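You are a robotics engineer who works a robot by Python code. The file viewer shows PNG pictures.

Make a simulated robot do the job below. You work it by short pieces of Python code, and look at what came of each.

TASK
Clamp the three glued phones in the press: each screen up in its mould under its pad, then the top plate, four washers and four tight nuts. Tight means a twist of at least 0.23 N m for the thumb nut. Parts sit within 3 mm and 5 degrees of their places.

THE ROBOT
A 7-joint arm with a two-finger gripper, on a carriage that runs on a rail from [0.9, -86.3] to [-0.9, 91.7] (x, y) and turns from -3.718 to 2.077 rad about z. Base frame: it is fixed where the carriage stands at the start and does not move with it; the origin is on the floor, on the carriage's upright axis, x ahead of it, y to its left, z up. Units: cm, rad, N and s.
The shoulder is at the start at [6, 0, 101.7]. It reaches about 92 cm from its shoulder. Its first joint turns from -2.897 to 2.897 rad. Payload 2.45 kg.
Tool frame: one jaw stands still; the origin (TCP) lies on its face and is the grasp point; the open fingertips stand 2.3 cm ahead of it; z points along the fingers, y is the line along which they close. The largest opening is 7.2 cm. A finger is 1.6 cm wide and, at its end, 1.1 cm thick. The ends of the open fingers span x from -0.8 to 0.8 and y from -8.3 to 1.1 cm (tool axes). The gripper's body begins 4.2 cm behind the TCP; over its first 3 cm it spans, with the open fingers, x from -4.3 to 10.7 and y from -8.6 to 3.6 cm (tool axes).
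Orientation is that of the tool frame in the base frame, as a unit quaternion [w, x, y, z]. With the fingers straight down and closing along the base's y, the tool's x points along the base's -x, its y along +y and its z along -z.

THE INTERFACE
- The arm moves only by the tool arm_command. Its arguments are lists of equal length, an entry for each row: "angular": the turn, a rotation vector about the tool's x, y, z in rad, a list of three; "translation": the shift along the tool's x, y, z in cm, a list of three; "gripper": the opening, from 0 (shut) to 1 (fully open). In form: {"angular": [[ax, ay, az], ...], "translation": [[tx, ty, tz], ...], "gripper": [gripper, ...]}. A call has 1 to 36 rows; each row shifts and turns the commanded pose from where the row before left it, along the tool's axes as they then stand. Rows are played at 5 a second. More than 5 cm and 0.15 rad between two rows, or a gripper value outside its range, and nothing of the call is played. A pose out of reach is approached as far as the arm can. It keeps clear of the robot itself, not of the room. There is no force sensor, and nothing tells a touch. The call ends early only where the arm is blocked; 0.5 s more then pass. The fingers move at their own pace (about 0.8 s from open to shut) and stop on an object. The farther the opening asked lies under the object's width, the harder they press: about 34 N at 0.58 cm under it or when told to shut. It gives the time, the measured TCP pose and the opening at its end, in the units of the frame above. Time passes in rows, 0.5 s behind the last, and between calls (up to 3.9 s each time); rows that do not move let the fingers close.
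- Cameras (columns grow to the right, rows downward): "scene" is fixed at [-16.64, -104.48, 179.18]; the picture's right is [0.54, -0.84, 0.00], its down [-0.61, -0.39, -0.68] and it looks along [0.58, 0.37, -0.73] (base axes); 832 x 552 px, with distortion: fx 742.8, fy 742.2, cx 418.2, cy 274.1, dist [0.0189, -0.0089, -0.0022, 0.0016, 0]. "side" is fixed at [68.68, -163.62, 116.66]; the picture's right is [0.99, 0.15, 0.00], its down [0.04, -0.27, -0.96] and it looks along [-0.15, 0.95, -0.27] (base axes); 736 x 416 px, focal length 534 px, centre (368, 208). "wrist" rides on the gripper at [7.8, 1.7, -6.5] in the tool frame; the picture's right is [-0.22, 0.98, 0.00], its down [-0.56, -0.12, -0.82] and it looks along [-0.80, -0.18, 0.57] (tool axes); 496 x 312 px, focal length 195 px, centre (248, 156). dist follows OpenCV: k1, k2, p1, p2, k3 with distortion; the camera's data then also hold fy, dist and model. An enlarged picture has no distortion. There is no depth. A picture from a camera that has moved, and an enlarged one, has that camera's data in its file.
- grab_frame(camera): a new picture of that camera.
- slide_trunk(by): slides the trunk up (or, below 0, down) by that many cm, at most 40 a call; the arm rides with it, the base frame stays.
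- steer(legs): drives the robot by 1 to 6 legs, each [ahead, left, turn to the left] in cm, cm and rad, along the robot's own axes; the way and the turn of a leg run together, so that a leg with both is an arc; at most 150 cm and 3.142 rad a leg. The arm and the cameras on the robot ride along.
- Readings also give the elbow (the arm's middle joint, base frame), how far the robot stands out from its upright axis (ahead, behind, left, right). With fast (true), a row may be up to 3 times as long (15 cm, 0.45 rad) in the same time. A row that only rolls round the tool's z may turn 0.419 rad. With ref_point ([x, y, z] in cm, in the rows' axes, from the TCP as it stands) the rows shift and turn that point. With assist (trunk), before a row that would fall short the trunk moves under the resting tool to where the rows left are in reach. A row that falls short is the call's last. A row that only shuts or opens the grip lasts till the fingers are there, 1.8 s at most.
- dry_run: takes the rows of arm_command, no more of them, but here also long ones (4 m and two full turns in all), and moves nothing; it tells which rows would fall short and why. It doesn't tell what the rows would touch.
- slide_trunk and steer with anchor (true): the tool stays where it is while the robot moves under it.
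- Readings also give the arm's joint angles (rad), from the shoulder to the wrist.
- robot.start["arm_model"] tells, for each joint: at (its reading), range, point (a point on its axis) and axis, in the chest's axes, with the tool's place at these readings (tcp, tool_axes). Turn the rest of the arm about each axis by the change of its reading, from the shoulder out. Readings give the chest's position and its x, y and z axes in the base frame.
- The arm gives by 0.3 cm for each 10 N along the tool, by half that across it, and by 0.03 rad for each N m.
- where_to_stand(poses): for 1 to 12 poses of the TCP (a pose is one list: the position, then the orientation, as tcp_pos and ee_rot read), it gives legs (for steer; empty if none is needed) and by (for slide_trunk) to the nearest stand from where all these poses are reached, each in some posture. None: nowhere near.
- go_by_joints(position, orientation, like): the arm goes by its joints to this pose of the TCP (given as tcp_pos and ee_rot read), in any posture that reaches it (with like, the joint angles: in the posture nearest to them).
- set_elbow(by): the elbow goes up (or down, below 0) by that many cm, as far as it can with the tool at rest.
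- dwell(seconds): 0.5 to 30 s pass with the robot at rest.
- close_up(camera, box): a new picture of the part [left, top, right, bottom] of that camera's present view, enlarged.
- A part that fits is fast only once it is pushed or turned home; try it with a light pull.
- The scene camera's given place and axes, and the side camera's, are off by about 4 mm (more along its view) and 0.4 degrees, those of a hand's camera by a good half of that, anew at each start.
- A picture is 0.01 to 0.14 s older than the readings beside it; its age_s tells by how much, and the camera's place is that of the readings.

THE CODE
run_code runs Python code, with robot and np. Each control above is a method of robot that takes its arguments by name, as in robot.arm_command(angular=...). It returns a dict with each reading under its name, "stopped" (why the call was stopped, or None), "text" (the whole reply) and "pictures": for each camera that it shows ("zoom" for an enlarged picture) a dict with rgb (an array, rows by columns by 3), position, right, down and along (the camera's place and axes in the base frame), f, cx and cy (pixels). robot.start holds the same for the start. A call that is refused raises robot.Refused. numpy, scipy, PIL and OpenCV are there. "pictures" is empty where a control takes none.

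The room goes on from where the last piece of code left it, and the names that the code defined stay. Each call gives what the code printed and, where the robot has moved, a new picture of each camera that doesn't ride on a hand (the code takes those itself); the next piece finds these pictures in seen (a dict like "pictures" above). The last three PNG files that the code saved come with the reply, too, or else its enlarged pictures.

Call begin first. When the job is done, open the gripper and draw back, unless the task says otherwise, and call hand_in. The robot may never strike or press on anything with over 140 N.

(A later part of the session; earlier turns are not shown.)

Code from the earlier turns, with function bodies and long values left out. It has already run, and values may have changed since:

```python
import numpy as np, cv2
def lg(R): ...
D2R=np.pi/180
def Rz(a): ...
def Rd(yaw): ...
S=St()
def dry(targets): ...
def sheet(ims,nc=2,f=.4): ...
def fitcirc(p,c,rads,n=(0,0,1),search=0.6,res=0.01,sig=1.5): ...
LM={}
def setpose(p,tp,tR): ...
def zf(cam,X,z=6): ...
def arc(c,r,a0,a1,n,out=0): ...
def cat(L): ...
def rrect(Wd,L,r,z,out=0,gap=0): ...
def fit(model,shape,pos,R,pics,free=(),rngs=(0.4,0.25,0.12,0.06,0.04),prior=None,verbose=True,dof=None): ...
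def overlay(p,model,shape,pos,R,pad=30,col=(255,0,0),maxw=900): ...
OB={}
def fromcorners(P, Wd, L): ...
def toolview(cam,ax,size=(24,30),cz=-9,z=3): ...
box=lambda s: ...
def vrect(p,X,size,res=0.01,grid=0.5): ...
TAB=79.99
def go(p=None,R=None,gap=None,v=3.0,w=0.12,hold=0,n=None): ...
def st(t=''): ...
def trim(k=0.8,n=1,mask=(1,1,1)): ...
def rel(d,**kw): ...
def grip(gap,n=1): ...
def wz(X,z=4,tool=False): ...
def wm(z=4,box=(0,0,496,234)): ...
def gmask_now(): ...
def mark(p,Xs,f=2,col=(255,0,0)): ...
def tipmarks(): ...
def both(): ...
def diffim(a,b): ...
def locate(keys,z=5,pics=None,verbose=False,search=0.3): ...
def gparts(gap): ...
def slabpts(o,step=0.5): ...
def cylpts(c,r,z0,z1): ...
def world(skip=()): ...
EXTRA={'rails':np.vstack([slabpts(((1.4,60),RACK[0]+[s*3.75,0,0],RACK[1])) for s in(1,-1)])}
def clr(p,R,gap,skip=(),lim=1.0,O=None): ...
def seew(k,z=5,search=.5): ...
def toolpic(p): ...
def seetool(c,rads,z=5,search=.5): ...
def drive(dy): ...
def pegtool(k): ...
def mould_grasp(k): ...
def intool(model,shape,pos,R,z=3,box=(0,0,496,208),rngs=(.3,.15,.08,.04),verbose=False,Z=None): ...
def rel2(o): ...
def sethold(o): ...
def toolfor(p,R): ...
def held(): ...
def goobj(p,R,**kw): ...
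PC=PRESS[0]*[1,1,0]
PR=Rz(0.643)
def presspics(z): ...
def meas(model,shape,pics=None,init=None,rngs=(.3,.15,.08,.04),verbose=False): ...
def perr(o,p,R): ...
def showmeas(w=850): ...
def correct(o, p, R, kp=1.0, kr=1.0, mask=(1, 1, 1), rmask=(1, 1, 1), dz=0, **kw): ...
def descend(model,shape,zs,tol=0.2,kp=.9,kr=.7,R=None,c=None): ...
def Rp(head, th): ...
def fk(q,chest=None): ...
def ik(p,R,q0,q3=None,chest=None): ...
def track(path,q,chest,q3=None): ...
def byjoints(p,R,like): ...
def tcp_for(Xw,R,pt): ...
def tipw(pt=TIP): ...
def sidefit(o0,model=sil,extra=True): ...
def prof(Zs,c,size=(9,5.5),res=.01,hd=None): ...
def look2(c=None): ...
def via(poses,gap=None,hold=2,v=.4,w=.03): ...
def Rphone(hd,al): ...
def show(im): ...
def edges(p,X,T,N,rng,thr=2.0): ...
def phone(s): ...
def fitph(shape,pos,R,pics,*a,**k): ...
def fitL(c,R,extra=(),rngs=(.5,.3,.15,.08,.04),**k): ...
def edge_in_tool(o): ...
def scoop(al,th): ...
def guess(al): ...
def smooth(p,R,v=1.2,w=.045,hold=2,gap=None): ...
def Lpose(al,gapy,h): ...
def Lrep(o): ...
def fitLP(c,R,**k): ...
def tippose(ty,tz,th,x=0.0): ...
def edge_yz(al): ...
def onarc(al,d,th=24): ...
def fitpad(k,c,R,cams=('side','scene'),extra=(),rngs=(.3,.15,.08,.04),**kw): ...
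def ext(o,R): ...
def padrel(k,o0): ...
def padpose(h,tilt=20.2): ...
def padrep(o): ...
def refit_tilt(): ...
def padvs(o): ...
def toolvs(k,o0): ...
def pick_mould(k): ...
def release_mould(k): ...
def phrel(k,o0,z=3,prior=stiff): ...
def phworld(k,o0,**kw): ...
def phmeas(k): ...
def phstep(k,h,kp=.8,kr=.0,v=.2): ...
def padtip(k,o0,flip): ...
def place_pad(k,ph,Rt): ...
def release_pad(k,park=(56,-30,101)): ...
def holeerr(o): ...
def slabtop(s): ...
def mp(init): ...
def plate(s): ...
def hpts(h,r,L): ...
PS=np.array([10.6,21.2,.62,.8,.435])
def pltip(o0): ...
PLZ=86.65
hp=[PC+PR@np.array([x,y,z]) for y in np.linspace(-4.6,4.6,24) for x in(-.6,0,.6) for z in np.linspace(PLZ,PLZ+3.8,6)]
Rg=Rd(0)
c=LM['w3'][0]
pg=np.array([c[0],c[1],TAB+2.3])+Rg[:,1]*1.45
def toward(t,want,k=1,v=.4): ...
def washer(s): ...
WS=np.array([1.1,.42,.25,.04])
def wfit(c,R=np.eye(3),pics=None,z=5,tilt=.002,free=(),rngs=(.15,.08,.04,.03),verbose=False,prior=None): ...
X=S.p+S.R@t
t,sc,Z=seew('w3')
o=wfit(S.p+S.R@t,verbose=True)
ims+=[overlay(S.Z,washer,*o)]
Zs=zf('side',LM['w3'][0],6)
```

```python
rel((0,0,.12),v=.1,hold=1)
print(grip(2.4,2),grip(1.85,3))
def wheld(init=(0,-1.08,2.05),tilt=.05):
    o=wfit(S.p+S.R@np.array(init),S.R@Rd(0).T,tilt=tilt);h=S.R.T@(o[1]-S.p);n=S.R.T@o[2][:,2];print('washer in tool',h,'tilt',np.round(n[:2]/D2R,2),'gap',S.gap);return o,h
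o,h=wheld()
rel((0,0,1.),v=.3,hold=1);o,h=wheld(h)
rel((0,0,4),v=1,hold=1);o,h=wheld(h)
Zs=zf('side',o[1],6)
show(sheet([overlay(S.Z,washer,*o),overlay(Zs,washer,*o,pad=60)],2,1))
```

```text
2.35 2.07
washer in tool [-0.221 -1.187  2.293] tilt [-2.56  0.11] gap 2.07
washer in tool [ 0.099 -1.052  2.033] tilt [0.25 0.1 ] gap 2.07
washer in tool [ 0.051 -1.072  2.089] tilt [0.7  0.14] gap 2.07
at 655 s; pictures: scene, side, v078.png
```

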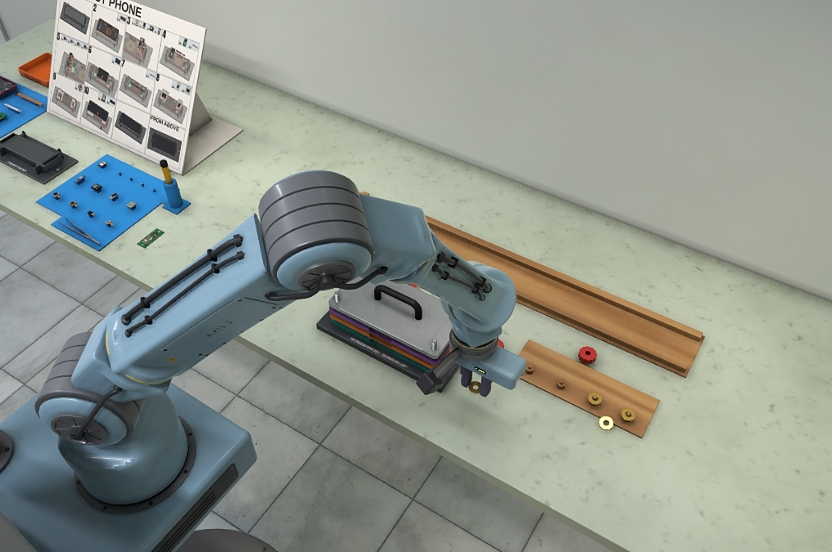

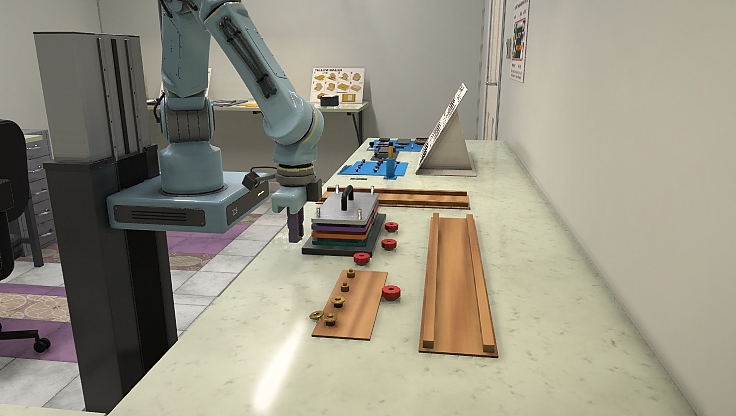

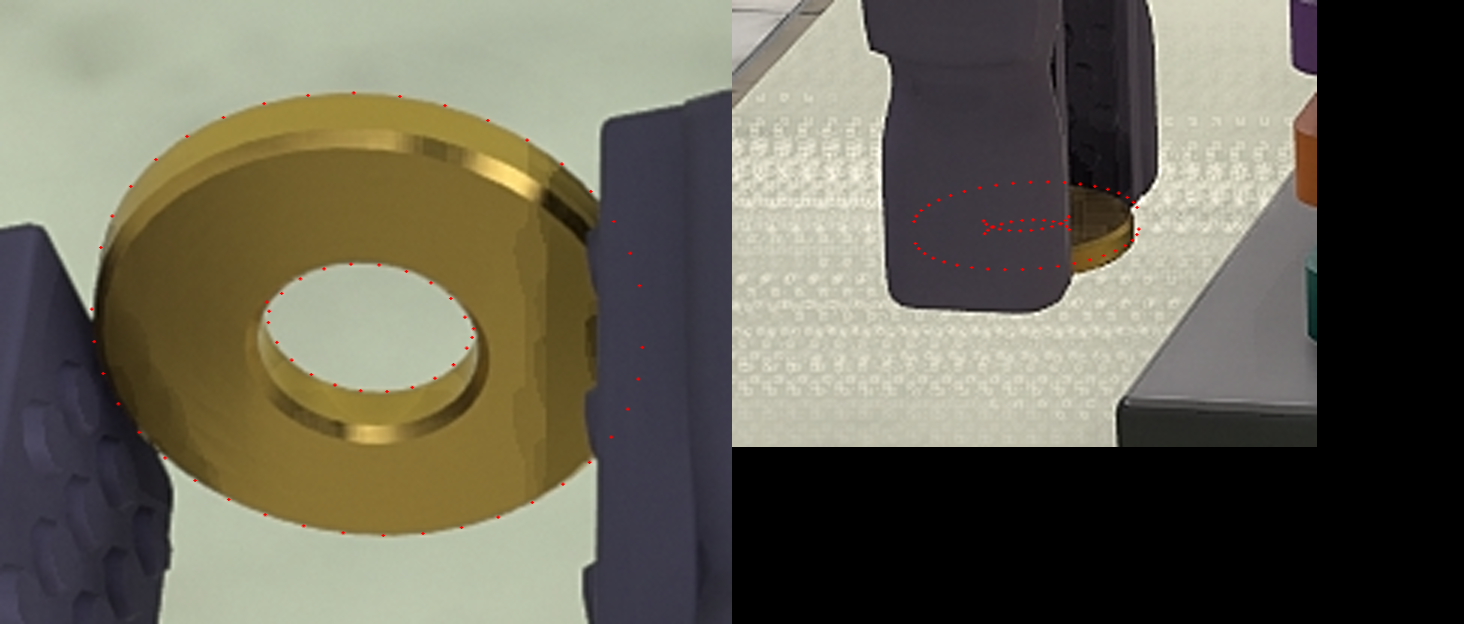

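```python
S.h=(h,Rd(0).T.copy())
PO=OB['plate']
def pressm(s):
    o=[rrect(s[0],s[1],s[2],0),rrect(s[0],s[1],s[2],-s[3],1)]
    for i in range(4): o.append(arc(PO[2].T@(LM['s%d'%i][0]-PO[1]),.3,0,2*np.pi,20))
    return cat(o)
def vpose(verbose=False,box=(0,0,496,208),model=None):
    # true tool pose from the wrist camera's view of the plate and stud tips
    Z=wm(3,box);o=fit(model or pressm,PS,PO[1],PO[2],[Z],rngs=(.3,.15,.06,.04),prior=np.array([.3,.3,.3,.004,.004,.004]),verbose=verbose);S.Zp=Z;S.po=o
    dR=PO[2]@o[2].T;S.vp=PO[1]+dR@(S.p-o[1]);S.vR=dR@S.R;return S.vp,S.vR
s=LM['s3'][0]
rel((0,0,8),v=2)
smooth(*toolfor(s+[0,0,5],np.eye(3)),v=2)
goobj(s+[0,0,2.5],np.eye(3),v=1,hold=2);st()
vp,vR=vpose(True);print(vp-S.p,lg(vR@S.R.T)/D2R)
o,h=wheld(h);print('vs stud',vp+vR@h-s)
t,sc,Z=seew('s3',6,.3);print('direct',S.R@(h-t),sc)
show(overlay(S.Zp,pressm,*S.po,maxw=1400))
Ps=[zf('scene',s+[0,0,1],12),zf('side',s+[0,0,1],9)]
show(sheet([overlay(p,washer,WS,vp+vR@h,np.eye(3),pad=150) for p in Ps]+[Z['rgb']],3,1))
```

```text
p [ 44.55 -67.23  93.33] e [-0.192 -0.081  0.142] er [-0.229  0.     0.229] gap 2.07 q [ 0.99  0.58  0.56  1.99 -0.69  0.81 -0.36] t 659.2
fit pos [ 48.554 -58.786  86.727] yaw 0.61 tilt deg [-0.024 -0.037] shape  n [107] inl 0.80
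[ 0.045  0.04  -0.081] [0.014 0.002 0.055]
washer in tool [ 0.06  -1.069  2.079] tilt [0.59 0.2 ] gap 2.07
vs stud [-0.151 -0.046  2.576]
direct [-0.198 -0.02   2.657] 2.2908413410186768
at 659 s; pictures: scene, side, v079.png, v080.png
```

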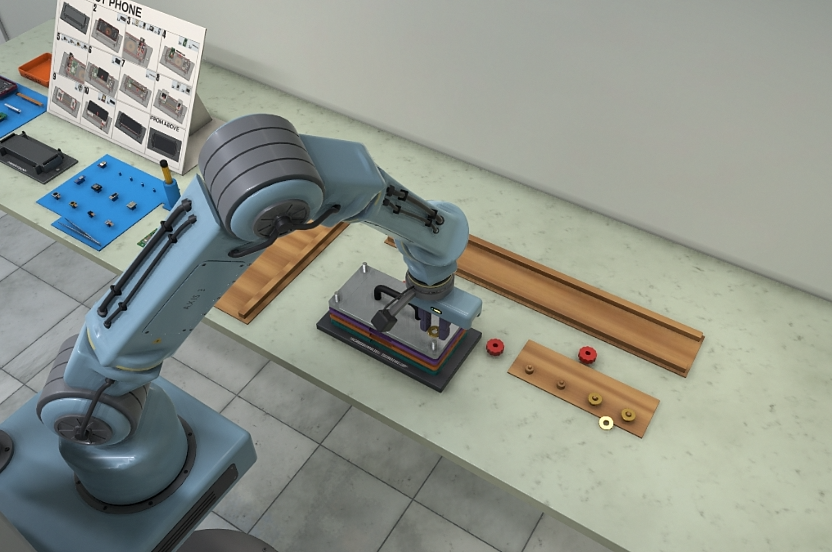

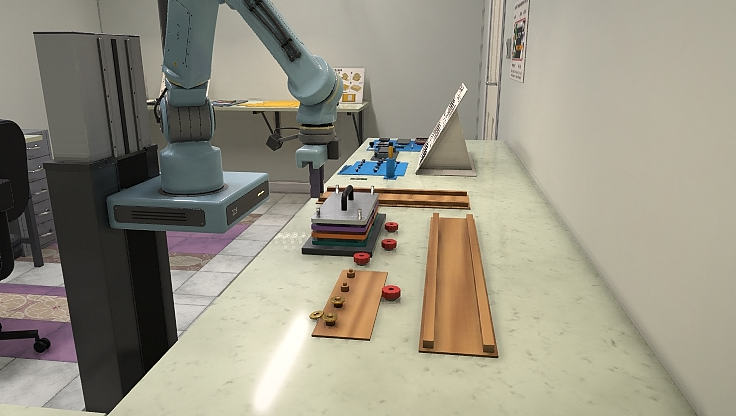

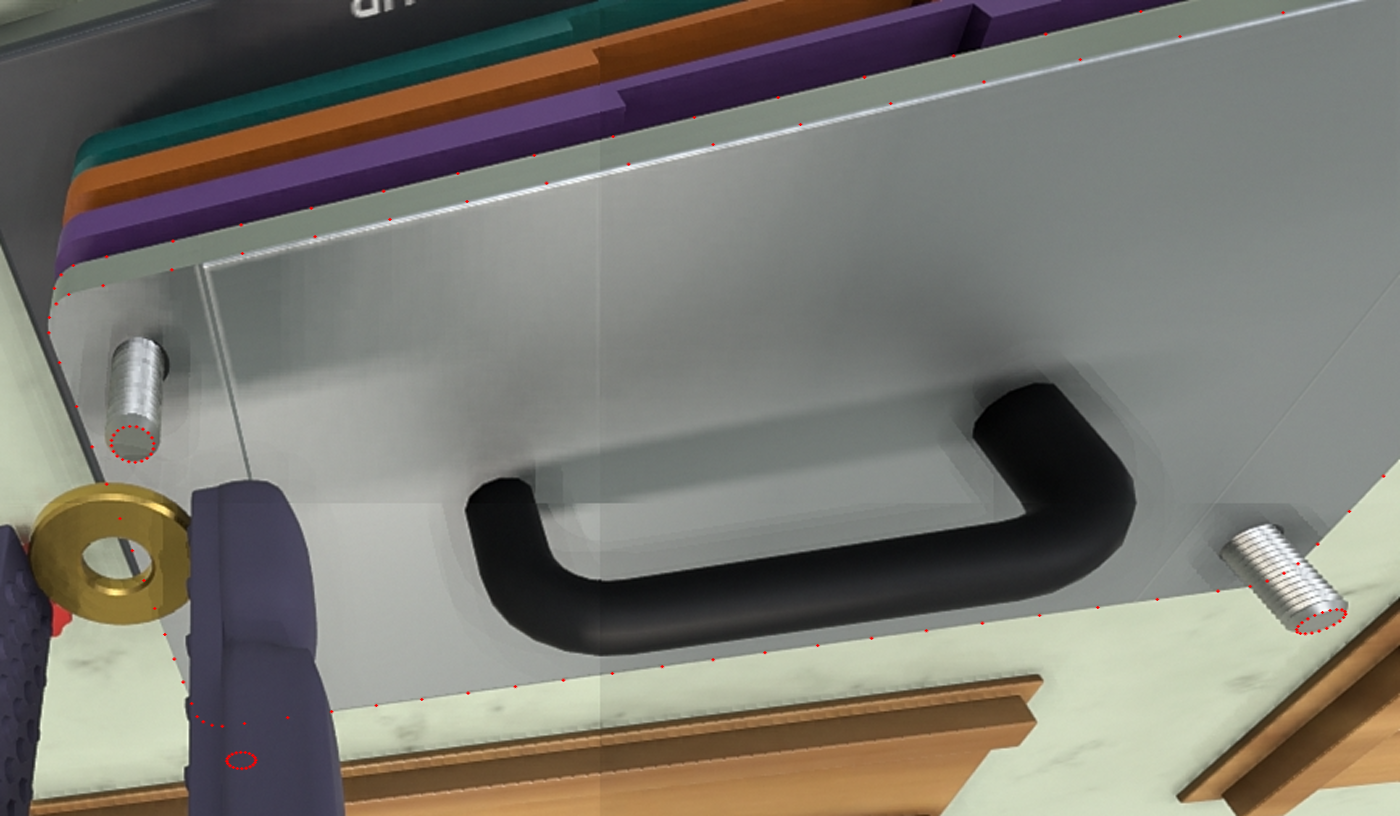

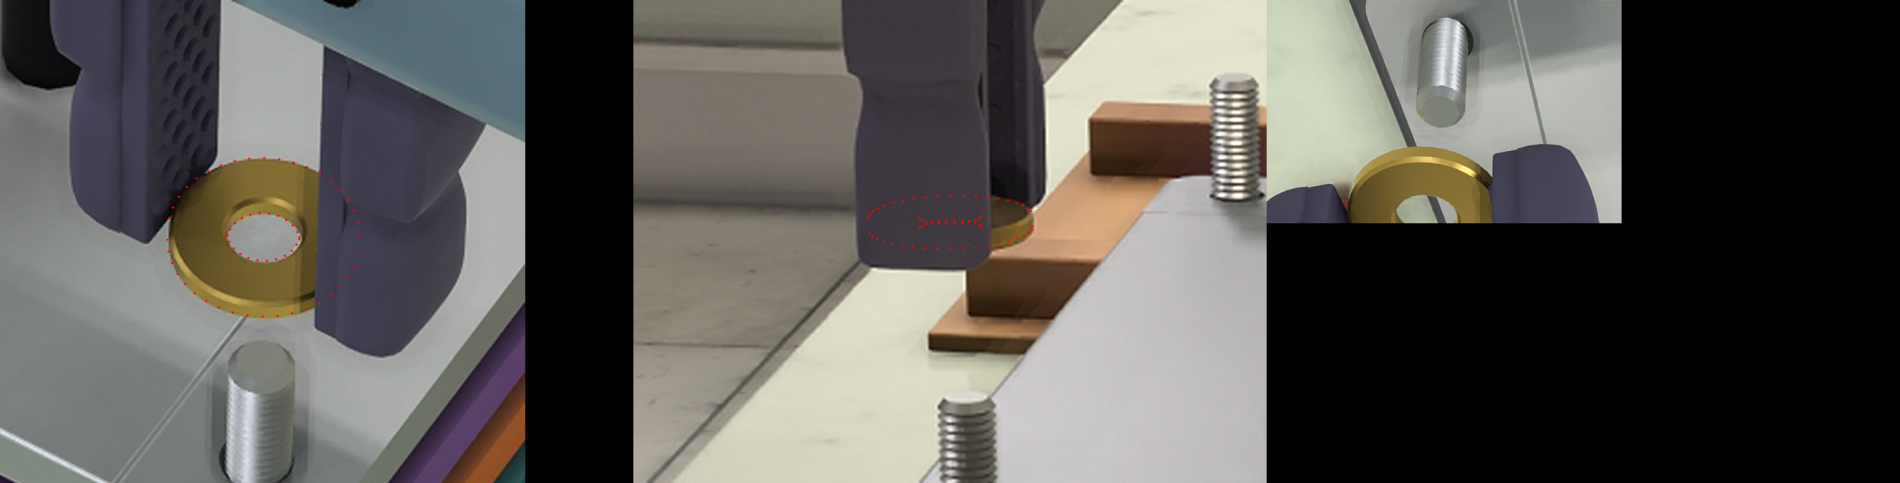

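```python
def werr(s,check=False):
    vp,vR=vpose()
    if check:
        o,h=wheld(S.h[0])
    e=vp+vR@S.h[0]-s;tl=(vR@S.h[1])[:2,2]/D2R;print('  vs stud',e,'tilt',np.round(tl,2));S.e=e;return e
def wstep(s,hh,kp=.7,v=.25,check=False):
    e=S.e;rel(np.array([-kp*e[0],-kp*e[1],hh-e[2]]),v=v,hold=2);return werr(s,check)
S.h=(np.array([.06,-1.07,2.08]),Rd(0).T.copy())
e=werr(s)
for hh,kp in((1.3,.8),(.8,.6),(.42,.5)): e=wstep(s,hh,kp)
Ps=[zf('scene',s+[0,0,.3],12),zf('side',s+[0,0,.3],9)]
show(sheet([overlay(p,washer,WS,s+e,np.eye(3),pad=150) for p in Ps],2,1))
```

```text
vs stud [-0.151 -0.046  2.575] tilt [0.   0.22]
  vs stud [-0.084 -0.018  1.372] tilt [-0.07  0.15]
  vs stud [0.01  0.06  0.758] tilt [-0.04  0.15]
  vs stud [-0.031 -0.076  0.425] tilt [-0.    0.28]
at 663 s; pictures: scene, side, v081.png
```

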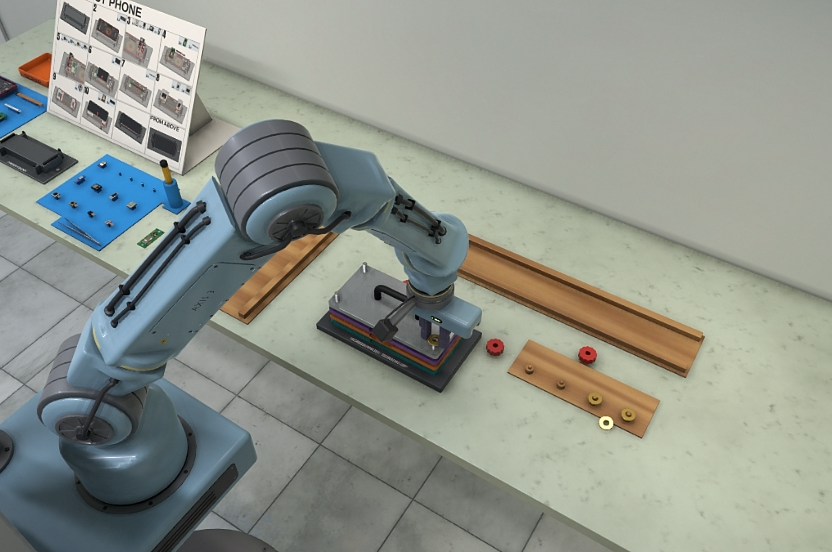

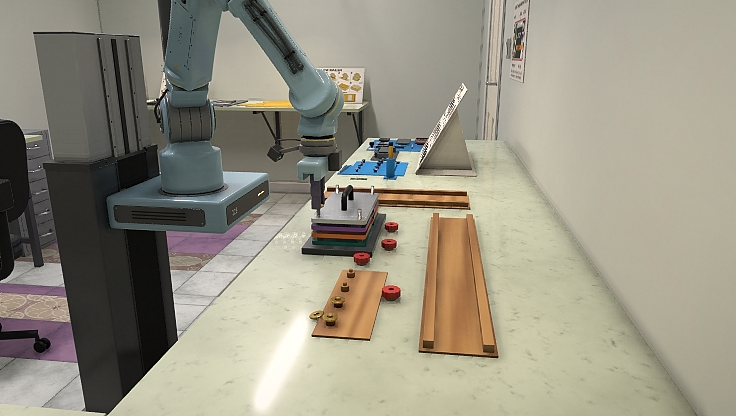

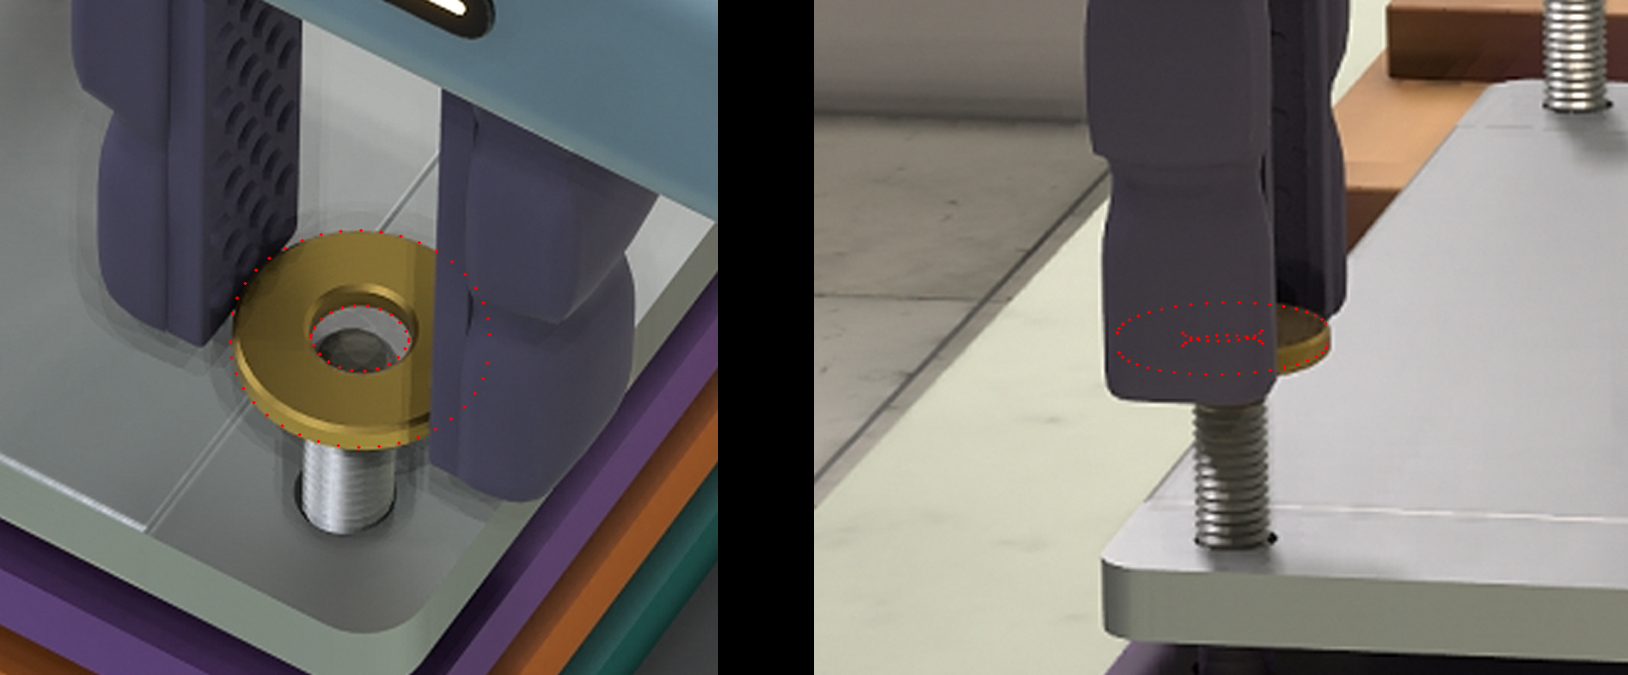

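```python
for hh,kp in((.28,.4),(.05,.4),(-.25,.4)):
    e=wstep(s,hh,kp,v=.12,check=True)
    if e[2]-hh>.15: print('halt');break
Ps=[zf('scene',s+[0,0,.0],12)]
show(sheet([overlay(p,washer,WS,s+e,np.eye(3),pad=150) for p in Ps]+[overlay(S.Z,washer,*S.wo)],2,1))
```

```text
washer in tool [ 0.081 -1.06   2.053] tilt [0.4  0.26] gap 2.07
  vs stud [ 0.052 -0.022  0.323] tilt [-0.    0.28]
washer in tool [ 0.03  -1.076  2.115] tilt [ 1.2  -0.12] gap 2.07
  vs stud [0.025 0.054 0.079] tilt [0.01 0.41]
washer in tool [ 0.098 -1.047  2.032] tilt [ 0.28 -0.01] gap 2.07
  vs stud [ 0.095 -0.06  -0.302] tilt [0.4  0.45]
at 666 s; pictures: scene, side, v082.png
```

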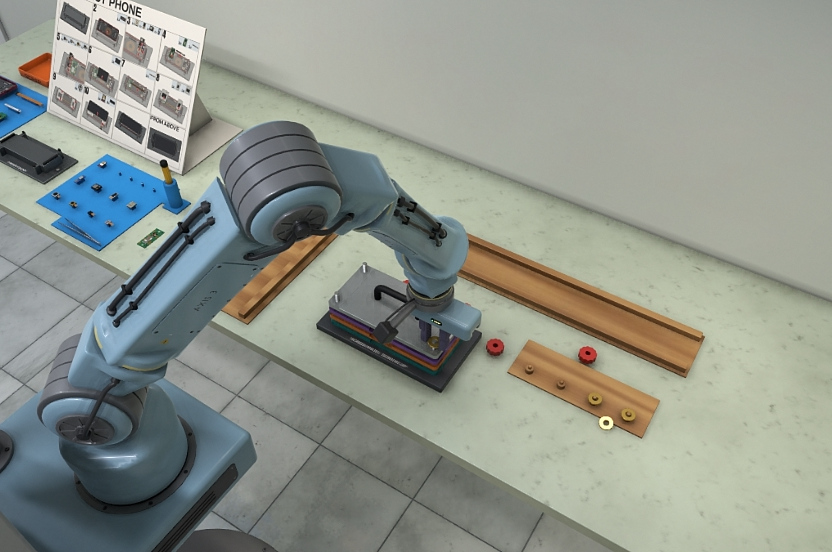

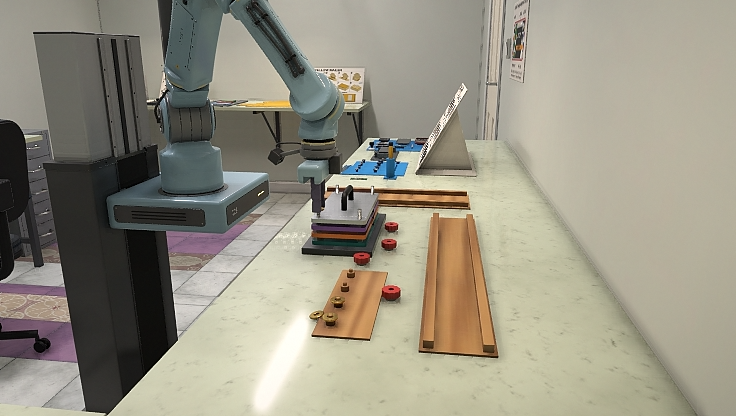

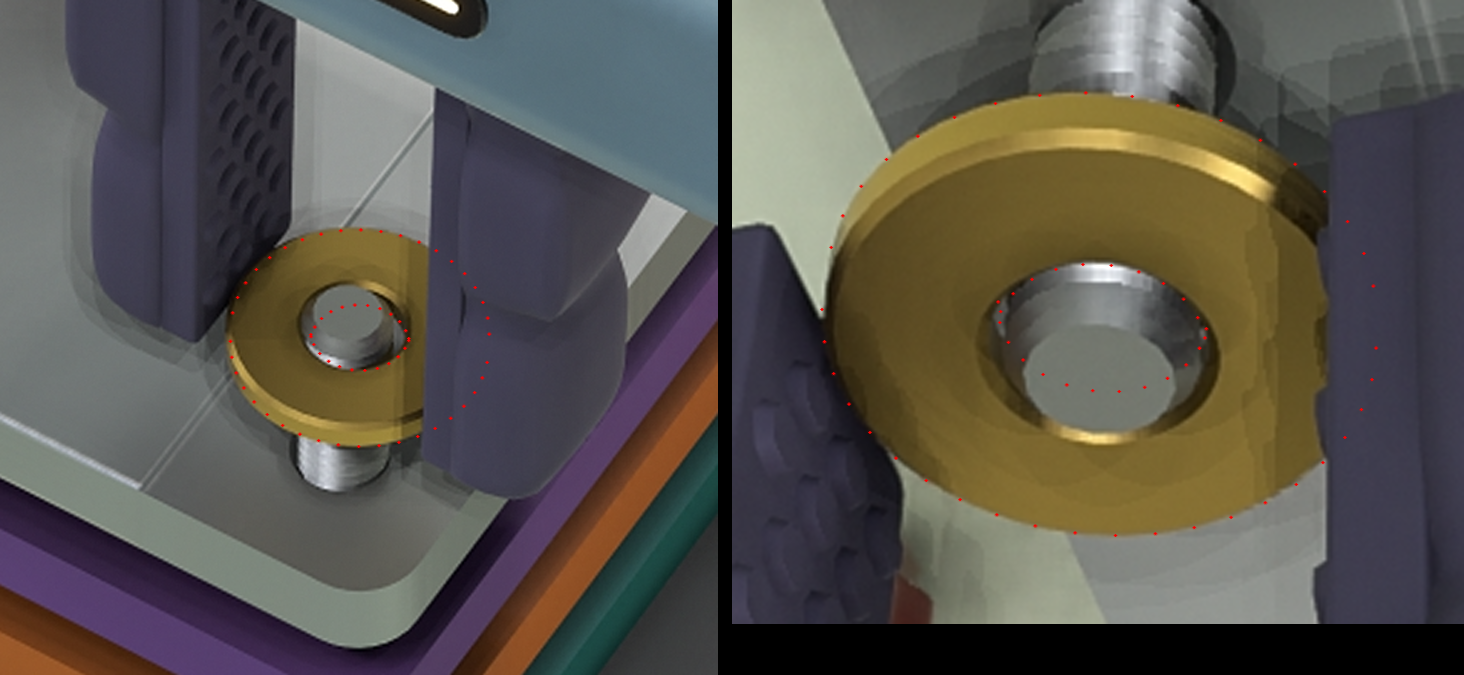

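```python
for hh,kp in((-.75,.4),(-1.25,.3),(-1.62,.3)):
    e=wstep(s,hh,kp,v=.2)
    if e[2]-hh>.2: print('halt');break
def wrelease(s):
    grip(2.7,3);rel(S.tR[:,1]*.25,v=.12,hold=1);rel((0,0,2.6),v=.5);rel((0,0,5),v=2,hold=1)
    c=np.array([s[0],s[1],PLZ+.25]);Ps=[zf('scene',c,8),zf('side',c,8)]
    o=fit(washer,WS,c,np.eye(3),Ps,rngs=(.1,.06,.04),prior=np.array([3,3,3,.1,.1,.001]));print('washer vs seat',o[1]-c)
    show(sheet([overlay(p,washer,*o,pad=120) for p in Ps],2,1))
if e[2]<-1.45: wrelease(s)
```

```text
vs stud [-0.009  0.021 -0.713] tilt [-0.08  0.29]
  vs stud [-0.004 -0.019 -1.303] tilt [0.44 0.38]
  vs stud [-0.036 -0.003 -1.51 ] tilt [0.14 0.34]
fit pos [ 44.674 -68.305  86.945] yaw -0.00 tilt deg [ 1.61  -0.175] shape  n [49, 55] inl 0.72
washer vs seat [-0.017 -0.084  0.045]
at 674 s; pictures: scene, side, v083.png
```

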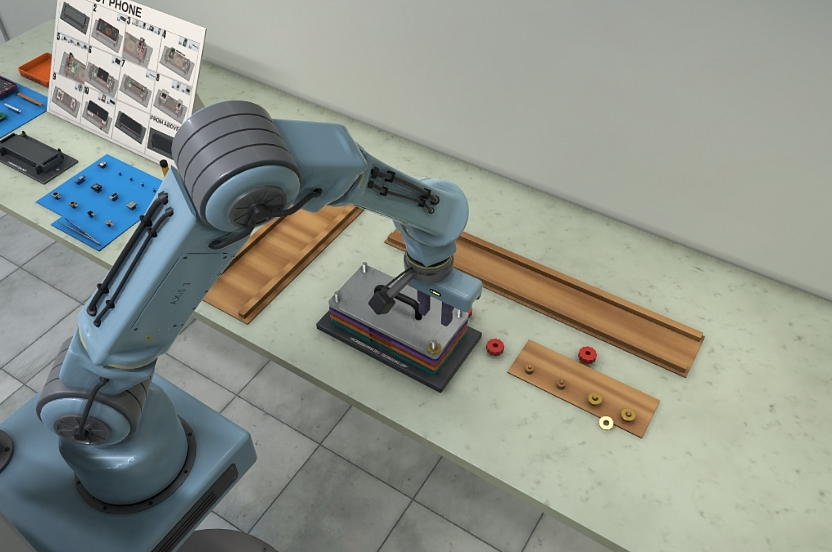

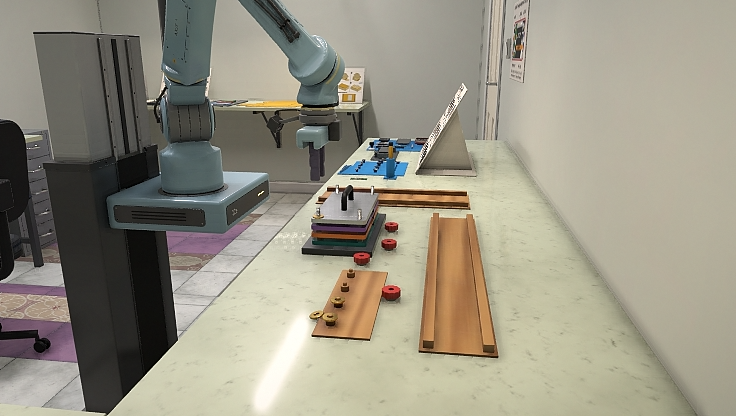

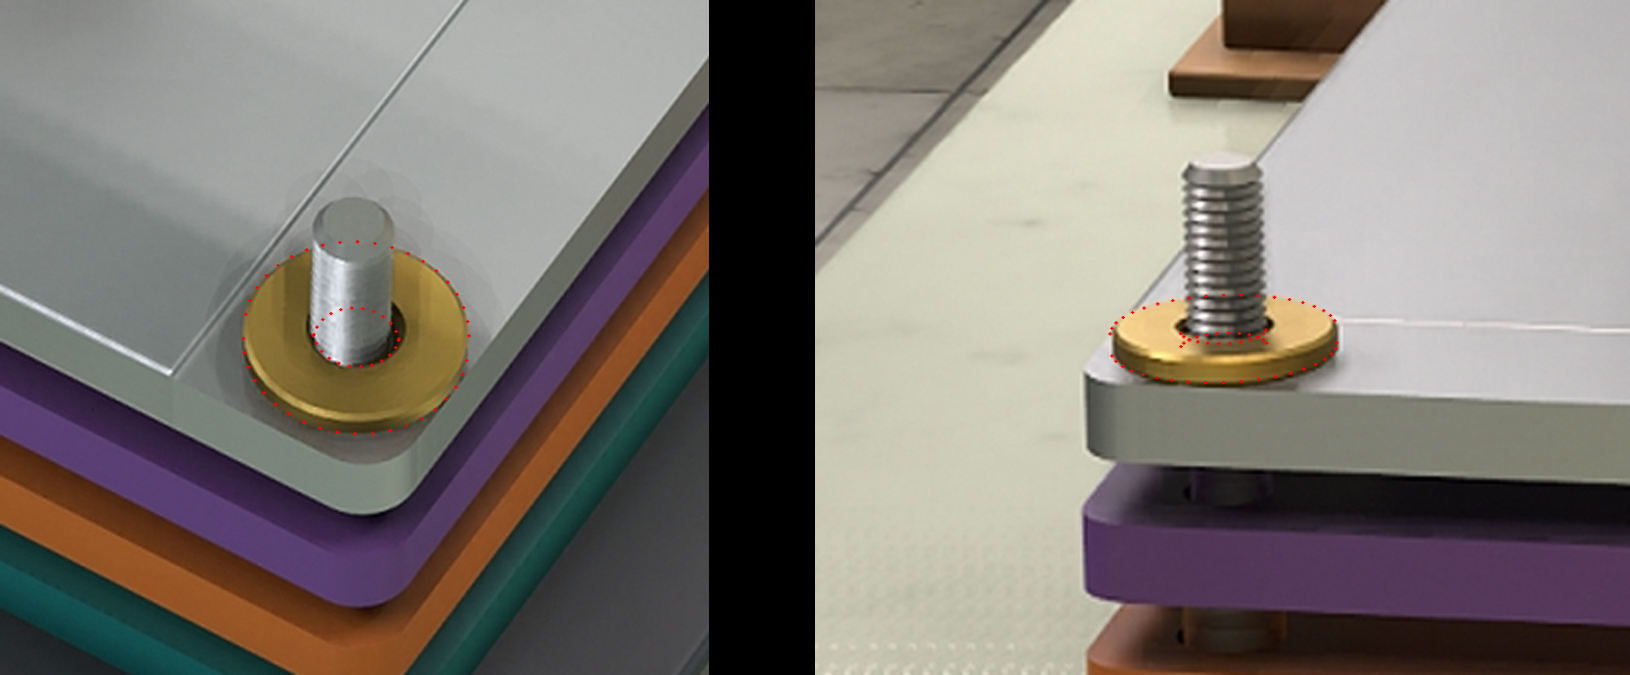

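```python
c=np.array([s[0],s[1],PLZ+.25]);Ps=[zf('scene',c,12),zf('side',c,12)]
vp,vR=vpose();Zw=setpose(wz(c,6),vp,vR)
def washer_o(s): return cat([arc((0,0,-s[3]),s[0],0,2*np.pi,40,-1),arc((0,0,-s[2]+s[3]),s[0],0,2*np.pi,40,1)])
for pr in (.1,.001):
    o=fit(washer_o,WS,c,np.eye(3),Ps+[Zw],rngs=(.1,.06,.04,.03),prior=np.array([3,3,3,pr,pr,.001]));print('washer vs seat',o[1]-c)
show(sheet([overlay(p,washer_o,*o,pad=60) for p in Ps+[Zw]],3,1))
```

```text
fit pos [ 44.669 -68.292  86.933] yaw -0.01 tilt deg [ 1.73 -0.46] shape  n [31, 36, 30] inl 0.70
washer vs seat [-0.022 -0.071  0.033]
fit pos [ 44.682 -68.283  86.911] yaw -0.00 tilt deg [ 0.016 -0.018] shape  n [33, 29, 28] inl 0.72
washer vs seat [-0.009 -0.062  0.011]
at 674 s; pictures: v084.png
```

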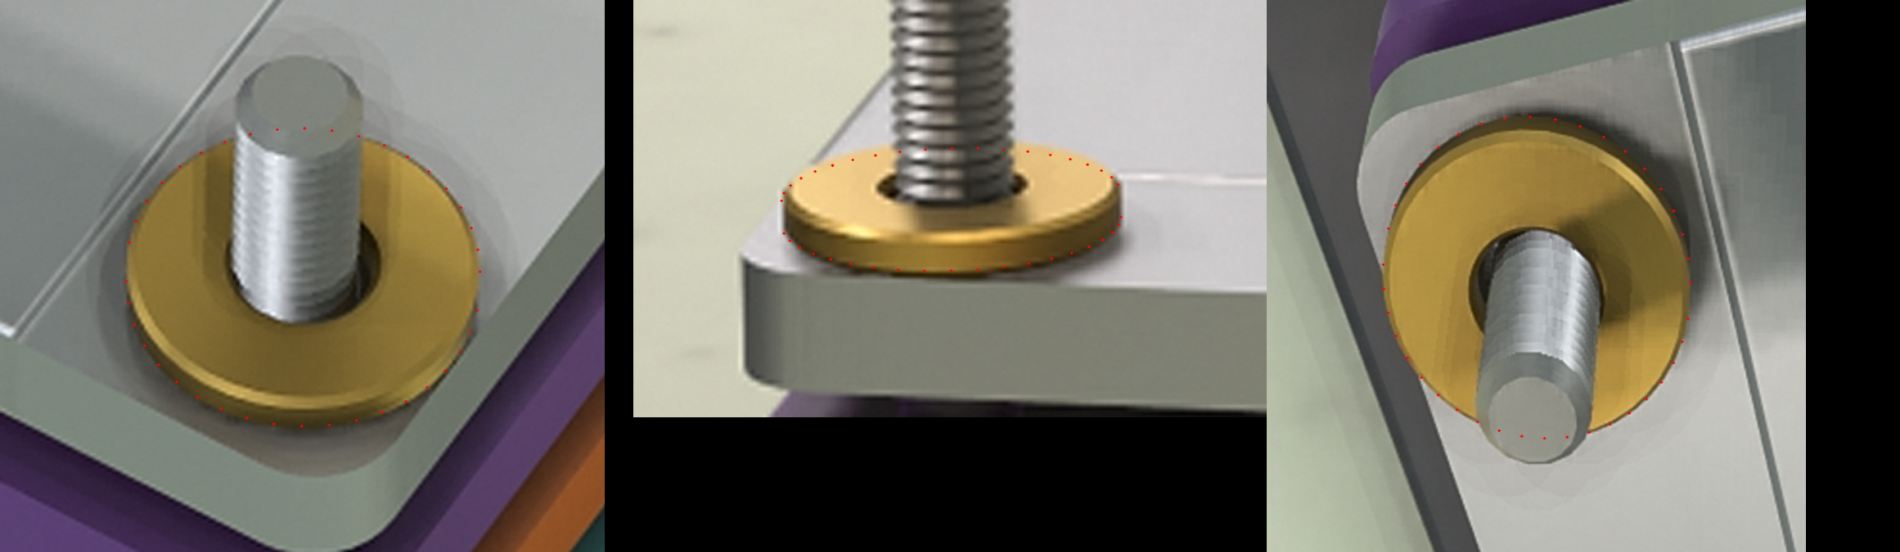

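```python
drive(-13)
def whover(k,yaw,hh=2.5):
    Rg=Rd(yaw);c=LM[k][0];pg=c+[0,0,2.03]+Rg[:,1]*1.45
    print(clr(pg,Rg,3.0,lim=1.5));print(dry([(np.r_[pg[:2],S.tp[2]],Rg),(pg,Rg)]))
    smooth(np.r_[pg[:2],max(S.tp[2]-2,95)],Rg,v=2.5,w=.12,gap=3.0)
    go(pg+[0,0,hh],v=1.5,hold=2);trim(.6);st()
    return wsee(k)
def wsee(k):
    t,sc,Z=seew(k);o=wfit(S.p+S.R@t);t2=S.R.T@(o[1]-S.p);print('circ',t,'fit',t2);S.t=t2;return t2
t=whover('w2',0)
show(overlay(S.Z,washer,*S.wo,pad=80))
```

```text
carriage [0.27, -55.19, -0.006] [0.5, -55.19, 102.04] None
{'peg2:fix': 0.8, 'peg2:mov': 0.9, 'board:fix': 0.88, 'board:mov': 0.88, 'table:fix': 1.19, 'table:mov': 1.19}
every row is in reach
 p [ 53.54 -90.85  85.89] e [ 0.09   0.085 -0.09 ] er [0.229 0.    0.115] gap 2.98 q [ 0.92  0.93  0.47  1.5  -0.76  0.98 -0.55] t 681.8
circ [ 0.127 -1.73   4.433] fit [ 0.137 -1.733  4.386]
at 682 s; pictures: scene, side, v085.png
```

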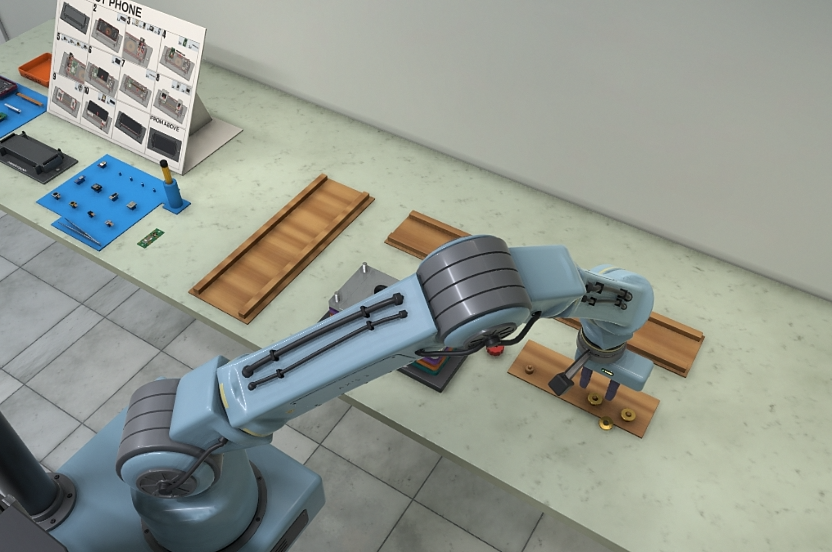

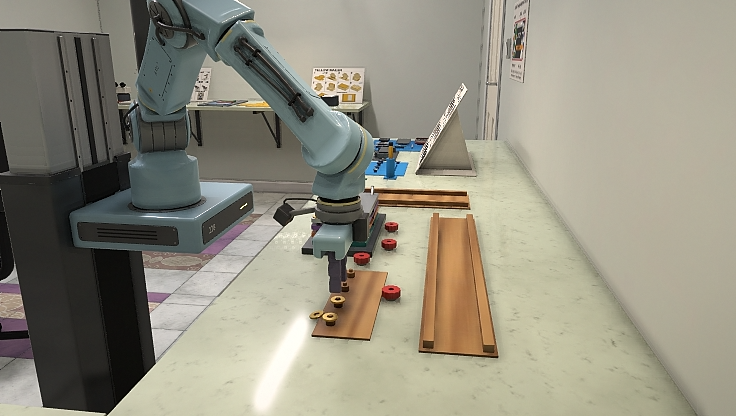

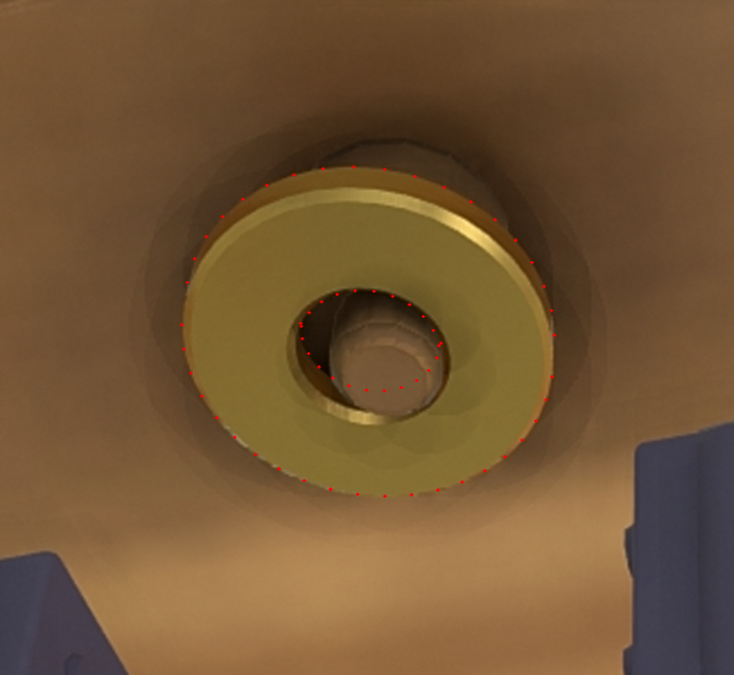

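```python
def wdown(k,want=(0.03,-1.2,2.02)):
    want=np.array(want)
    toward(S.t,want+[0,-.25,.5],v=.5);t=wsee(k)
    toward(t,want,v=.2);t=wsee(k)
    for i in range(3):
        d=t-want
        if abs(d[0])<.13 and -.1<d[1]<.07 and -.1<d[2]<.06: break
        toward(t,want,k=.6,v=.12);t=wsee(k)
    return t
t=wdown('w2')
show(overlay(S.Z,washer,*S.wo,pad=80))
```

```text
circ [-0.108 -1.438  2.637] fit [-0.008 -1.387  2.477]
circ [-0.066 -1.18   2.135] fit [ 0.004 -1.151  2.023]
at 684 s; pictures: scene, side, v086.png
```

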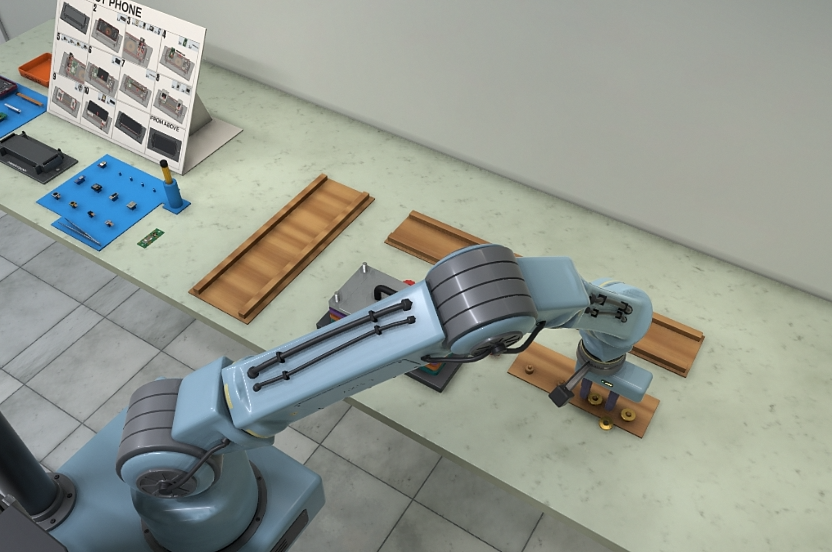

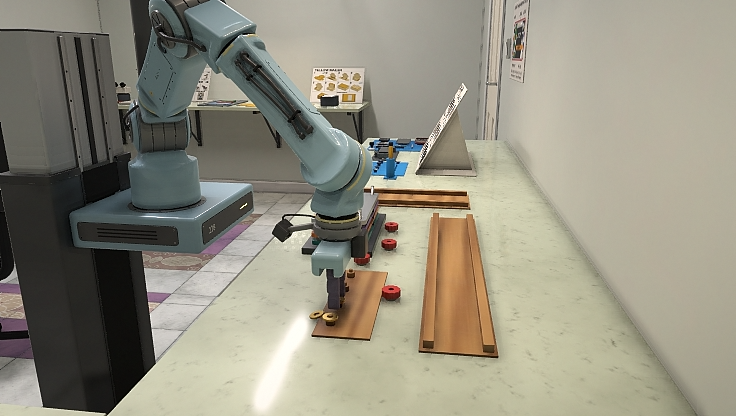

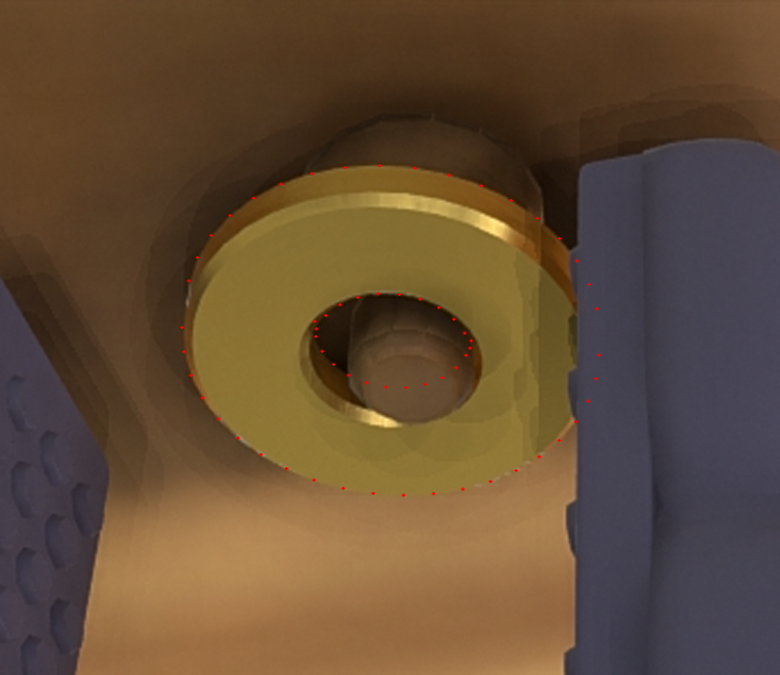

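```python
def wgrab():
    print(grip(2.4,2),grip(1.85,3))
    rel((0,0,1.),v=.25,hold=1);o,h1=wheld()
    rel((0,0,12),v=2,hold=1);o,h=wheld(h1)
    n=S.R.T@o[2][:,2];S.h=(h,Rd(0).T.copy());return o,h
def wover(k,yaw):
    s=LM[k][0];R=Rz(yaw)
    smooth(*toolfor(s+[0,0,6],R),v=2.2,w=.1)
    goobj(s+[0,0,2.5],R,v=1,hold=2);st()
    o,h=wheld(S.h[0]);S.h=((h+S.h[0])/2,S.h[1]);e=werr(s)
    for hh,kp in((1.3,.8),(.8,.6),(.45,.5)): e=wstep(s,hh,kp)
    for i in range(3):
        if np.hypot(*e[:2])<.085: break
        e=wstep(s,.42,.45)
    Ps=[zf('scene',s+[0,0,.3],12),zf('side',s+[0,0,.3],9)]
    show(overlay(S.Zp,pressm,*S.po,maxw=1200))
    show(sheet([overlay(p,washer,WS,s+e,np.eye(3),pad=150) for p in Ps]+[overlay(S.Z,washer,*S.wo)],3,1))
    return s
rel((0,0,-.04),v=.1,hold=1)
o,h=wgrab()
if 1.95<S.gap<2.2: s=wover('s0',-45)
```

```text
2.43 2.09
washer in tool [ 0.038 -1.028  1.971] tilt [-0.1  -0.99] gap 2.09
washer in tool [-0.035 -1.057  2.055] tilt [ 0.41 -0.9 ] gap 2.09
 p [ 45.01 -48.58  93.26] e [-0.191  0.073  0.105] er [ 0.106 -0.044  0.078] gap 2.09 q [ 0.17  0.44  0.42  2.22 -0.5   0.64  1.12] t 697.6
washer in tool [ 0.001 -1.04   2.013] tilt [ 0.15 -0.97] gap 2.09
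  vs stud [-0.187  0.073  2.683] tilt [-0.07 -0.15]
  vs stud [-0.     0.016  1.338] tilt [-0.12 -0.15]
  vs stud [ 0.006 -0.014  0.84 ] tilt [-0.1  -0.14]
  vs stud [-0.036  0.074  0.478] tilt [-0.09 -0.15]
at 701 s; pictures: scene, side, v087.png, v088.png
```

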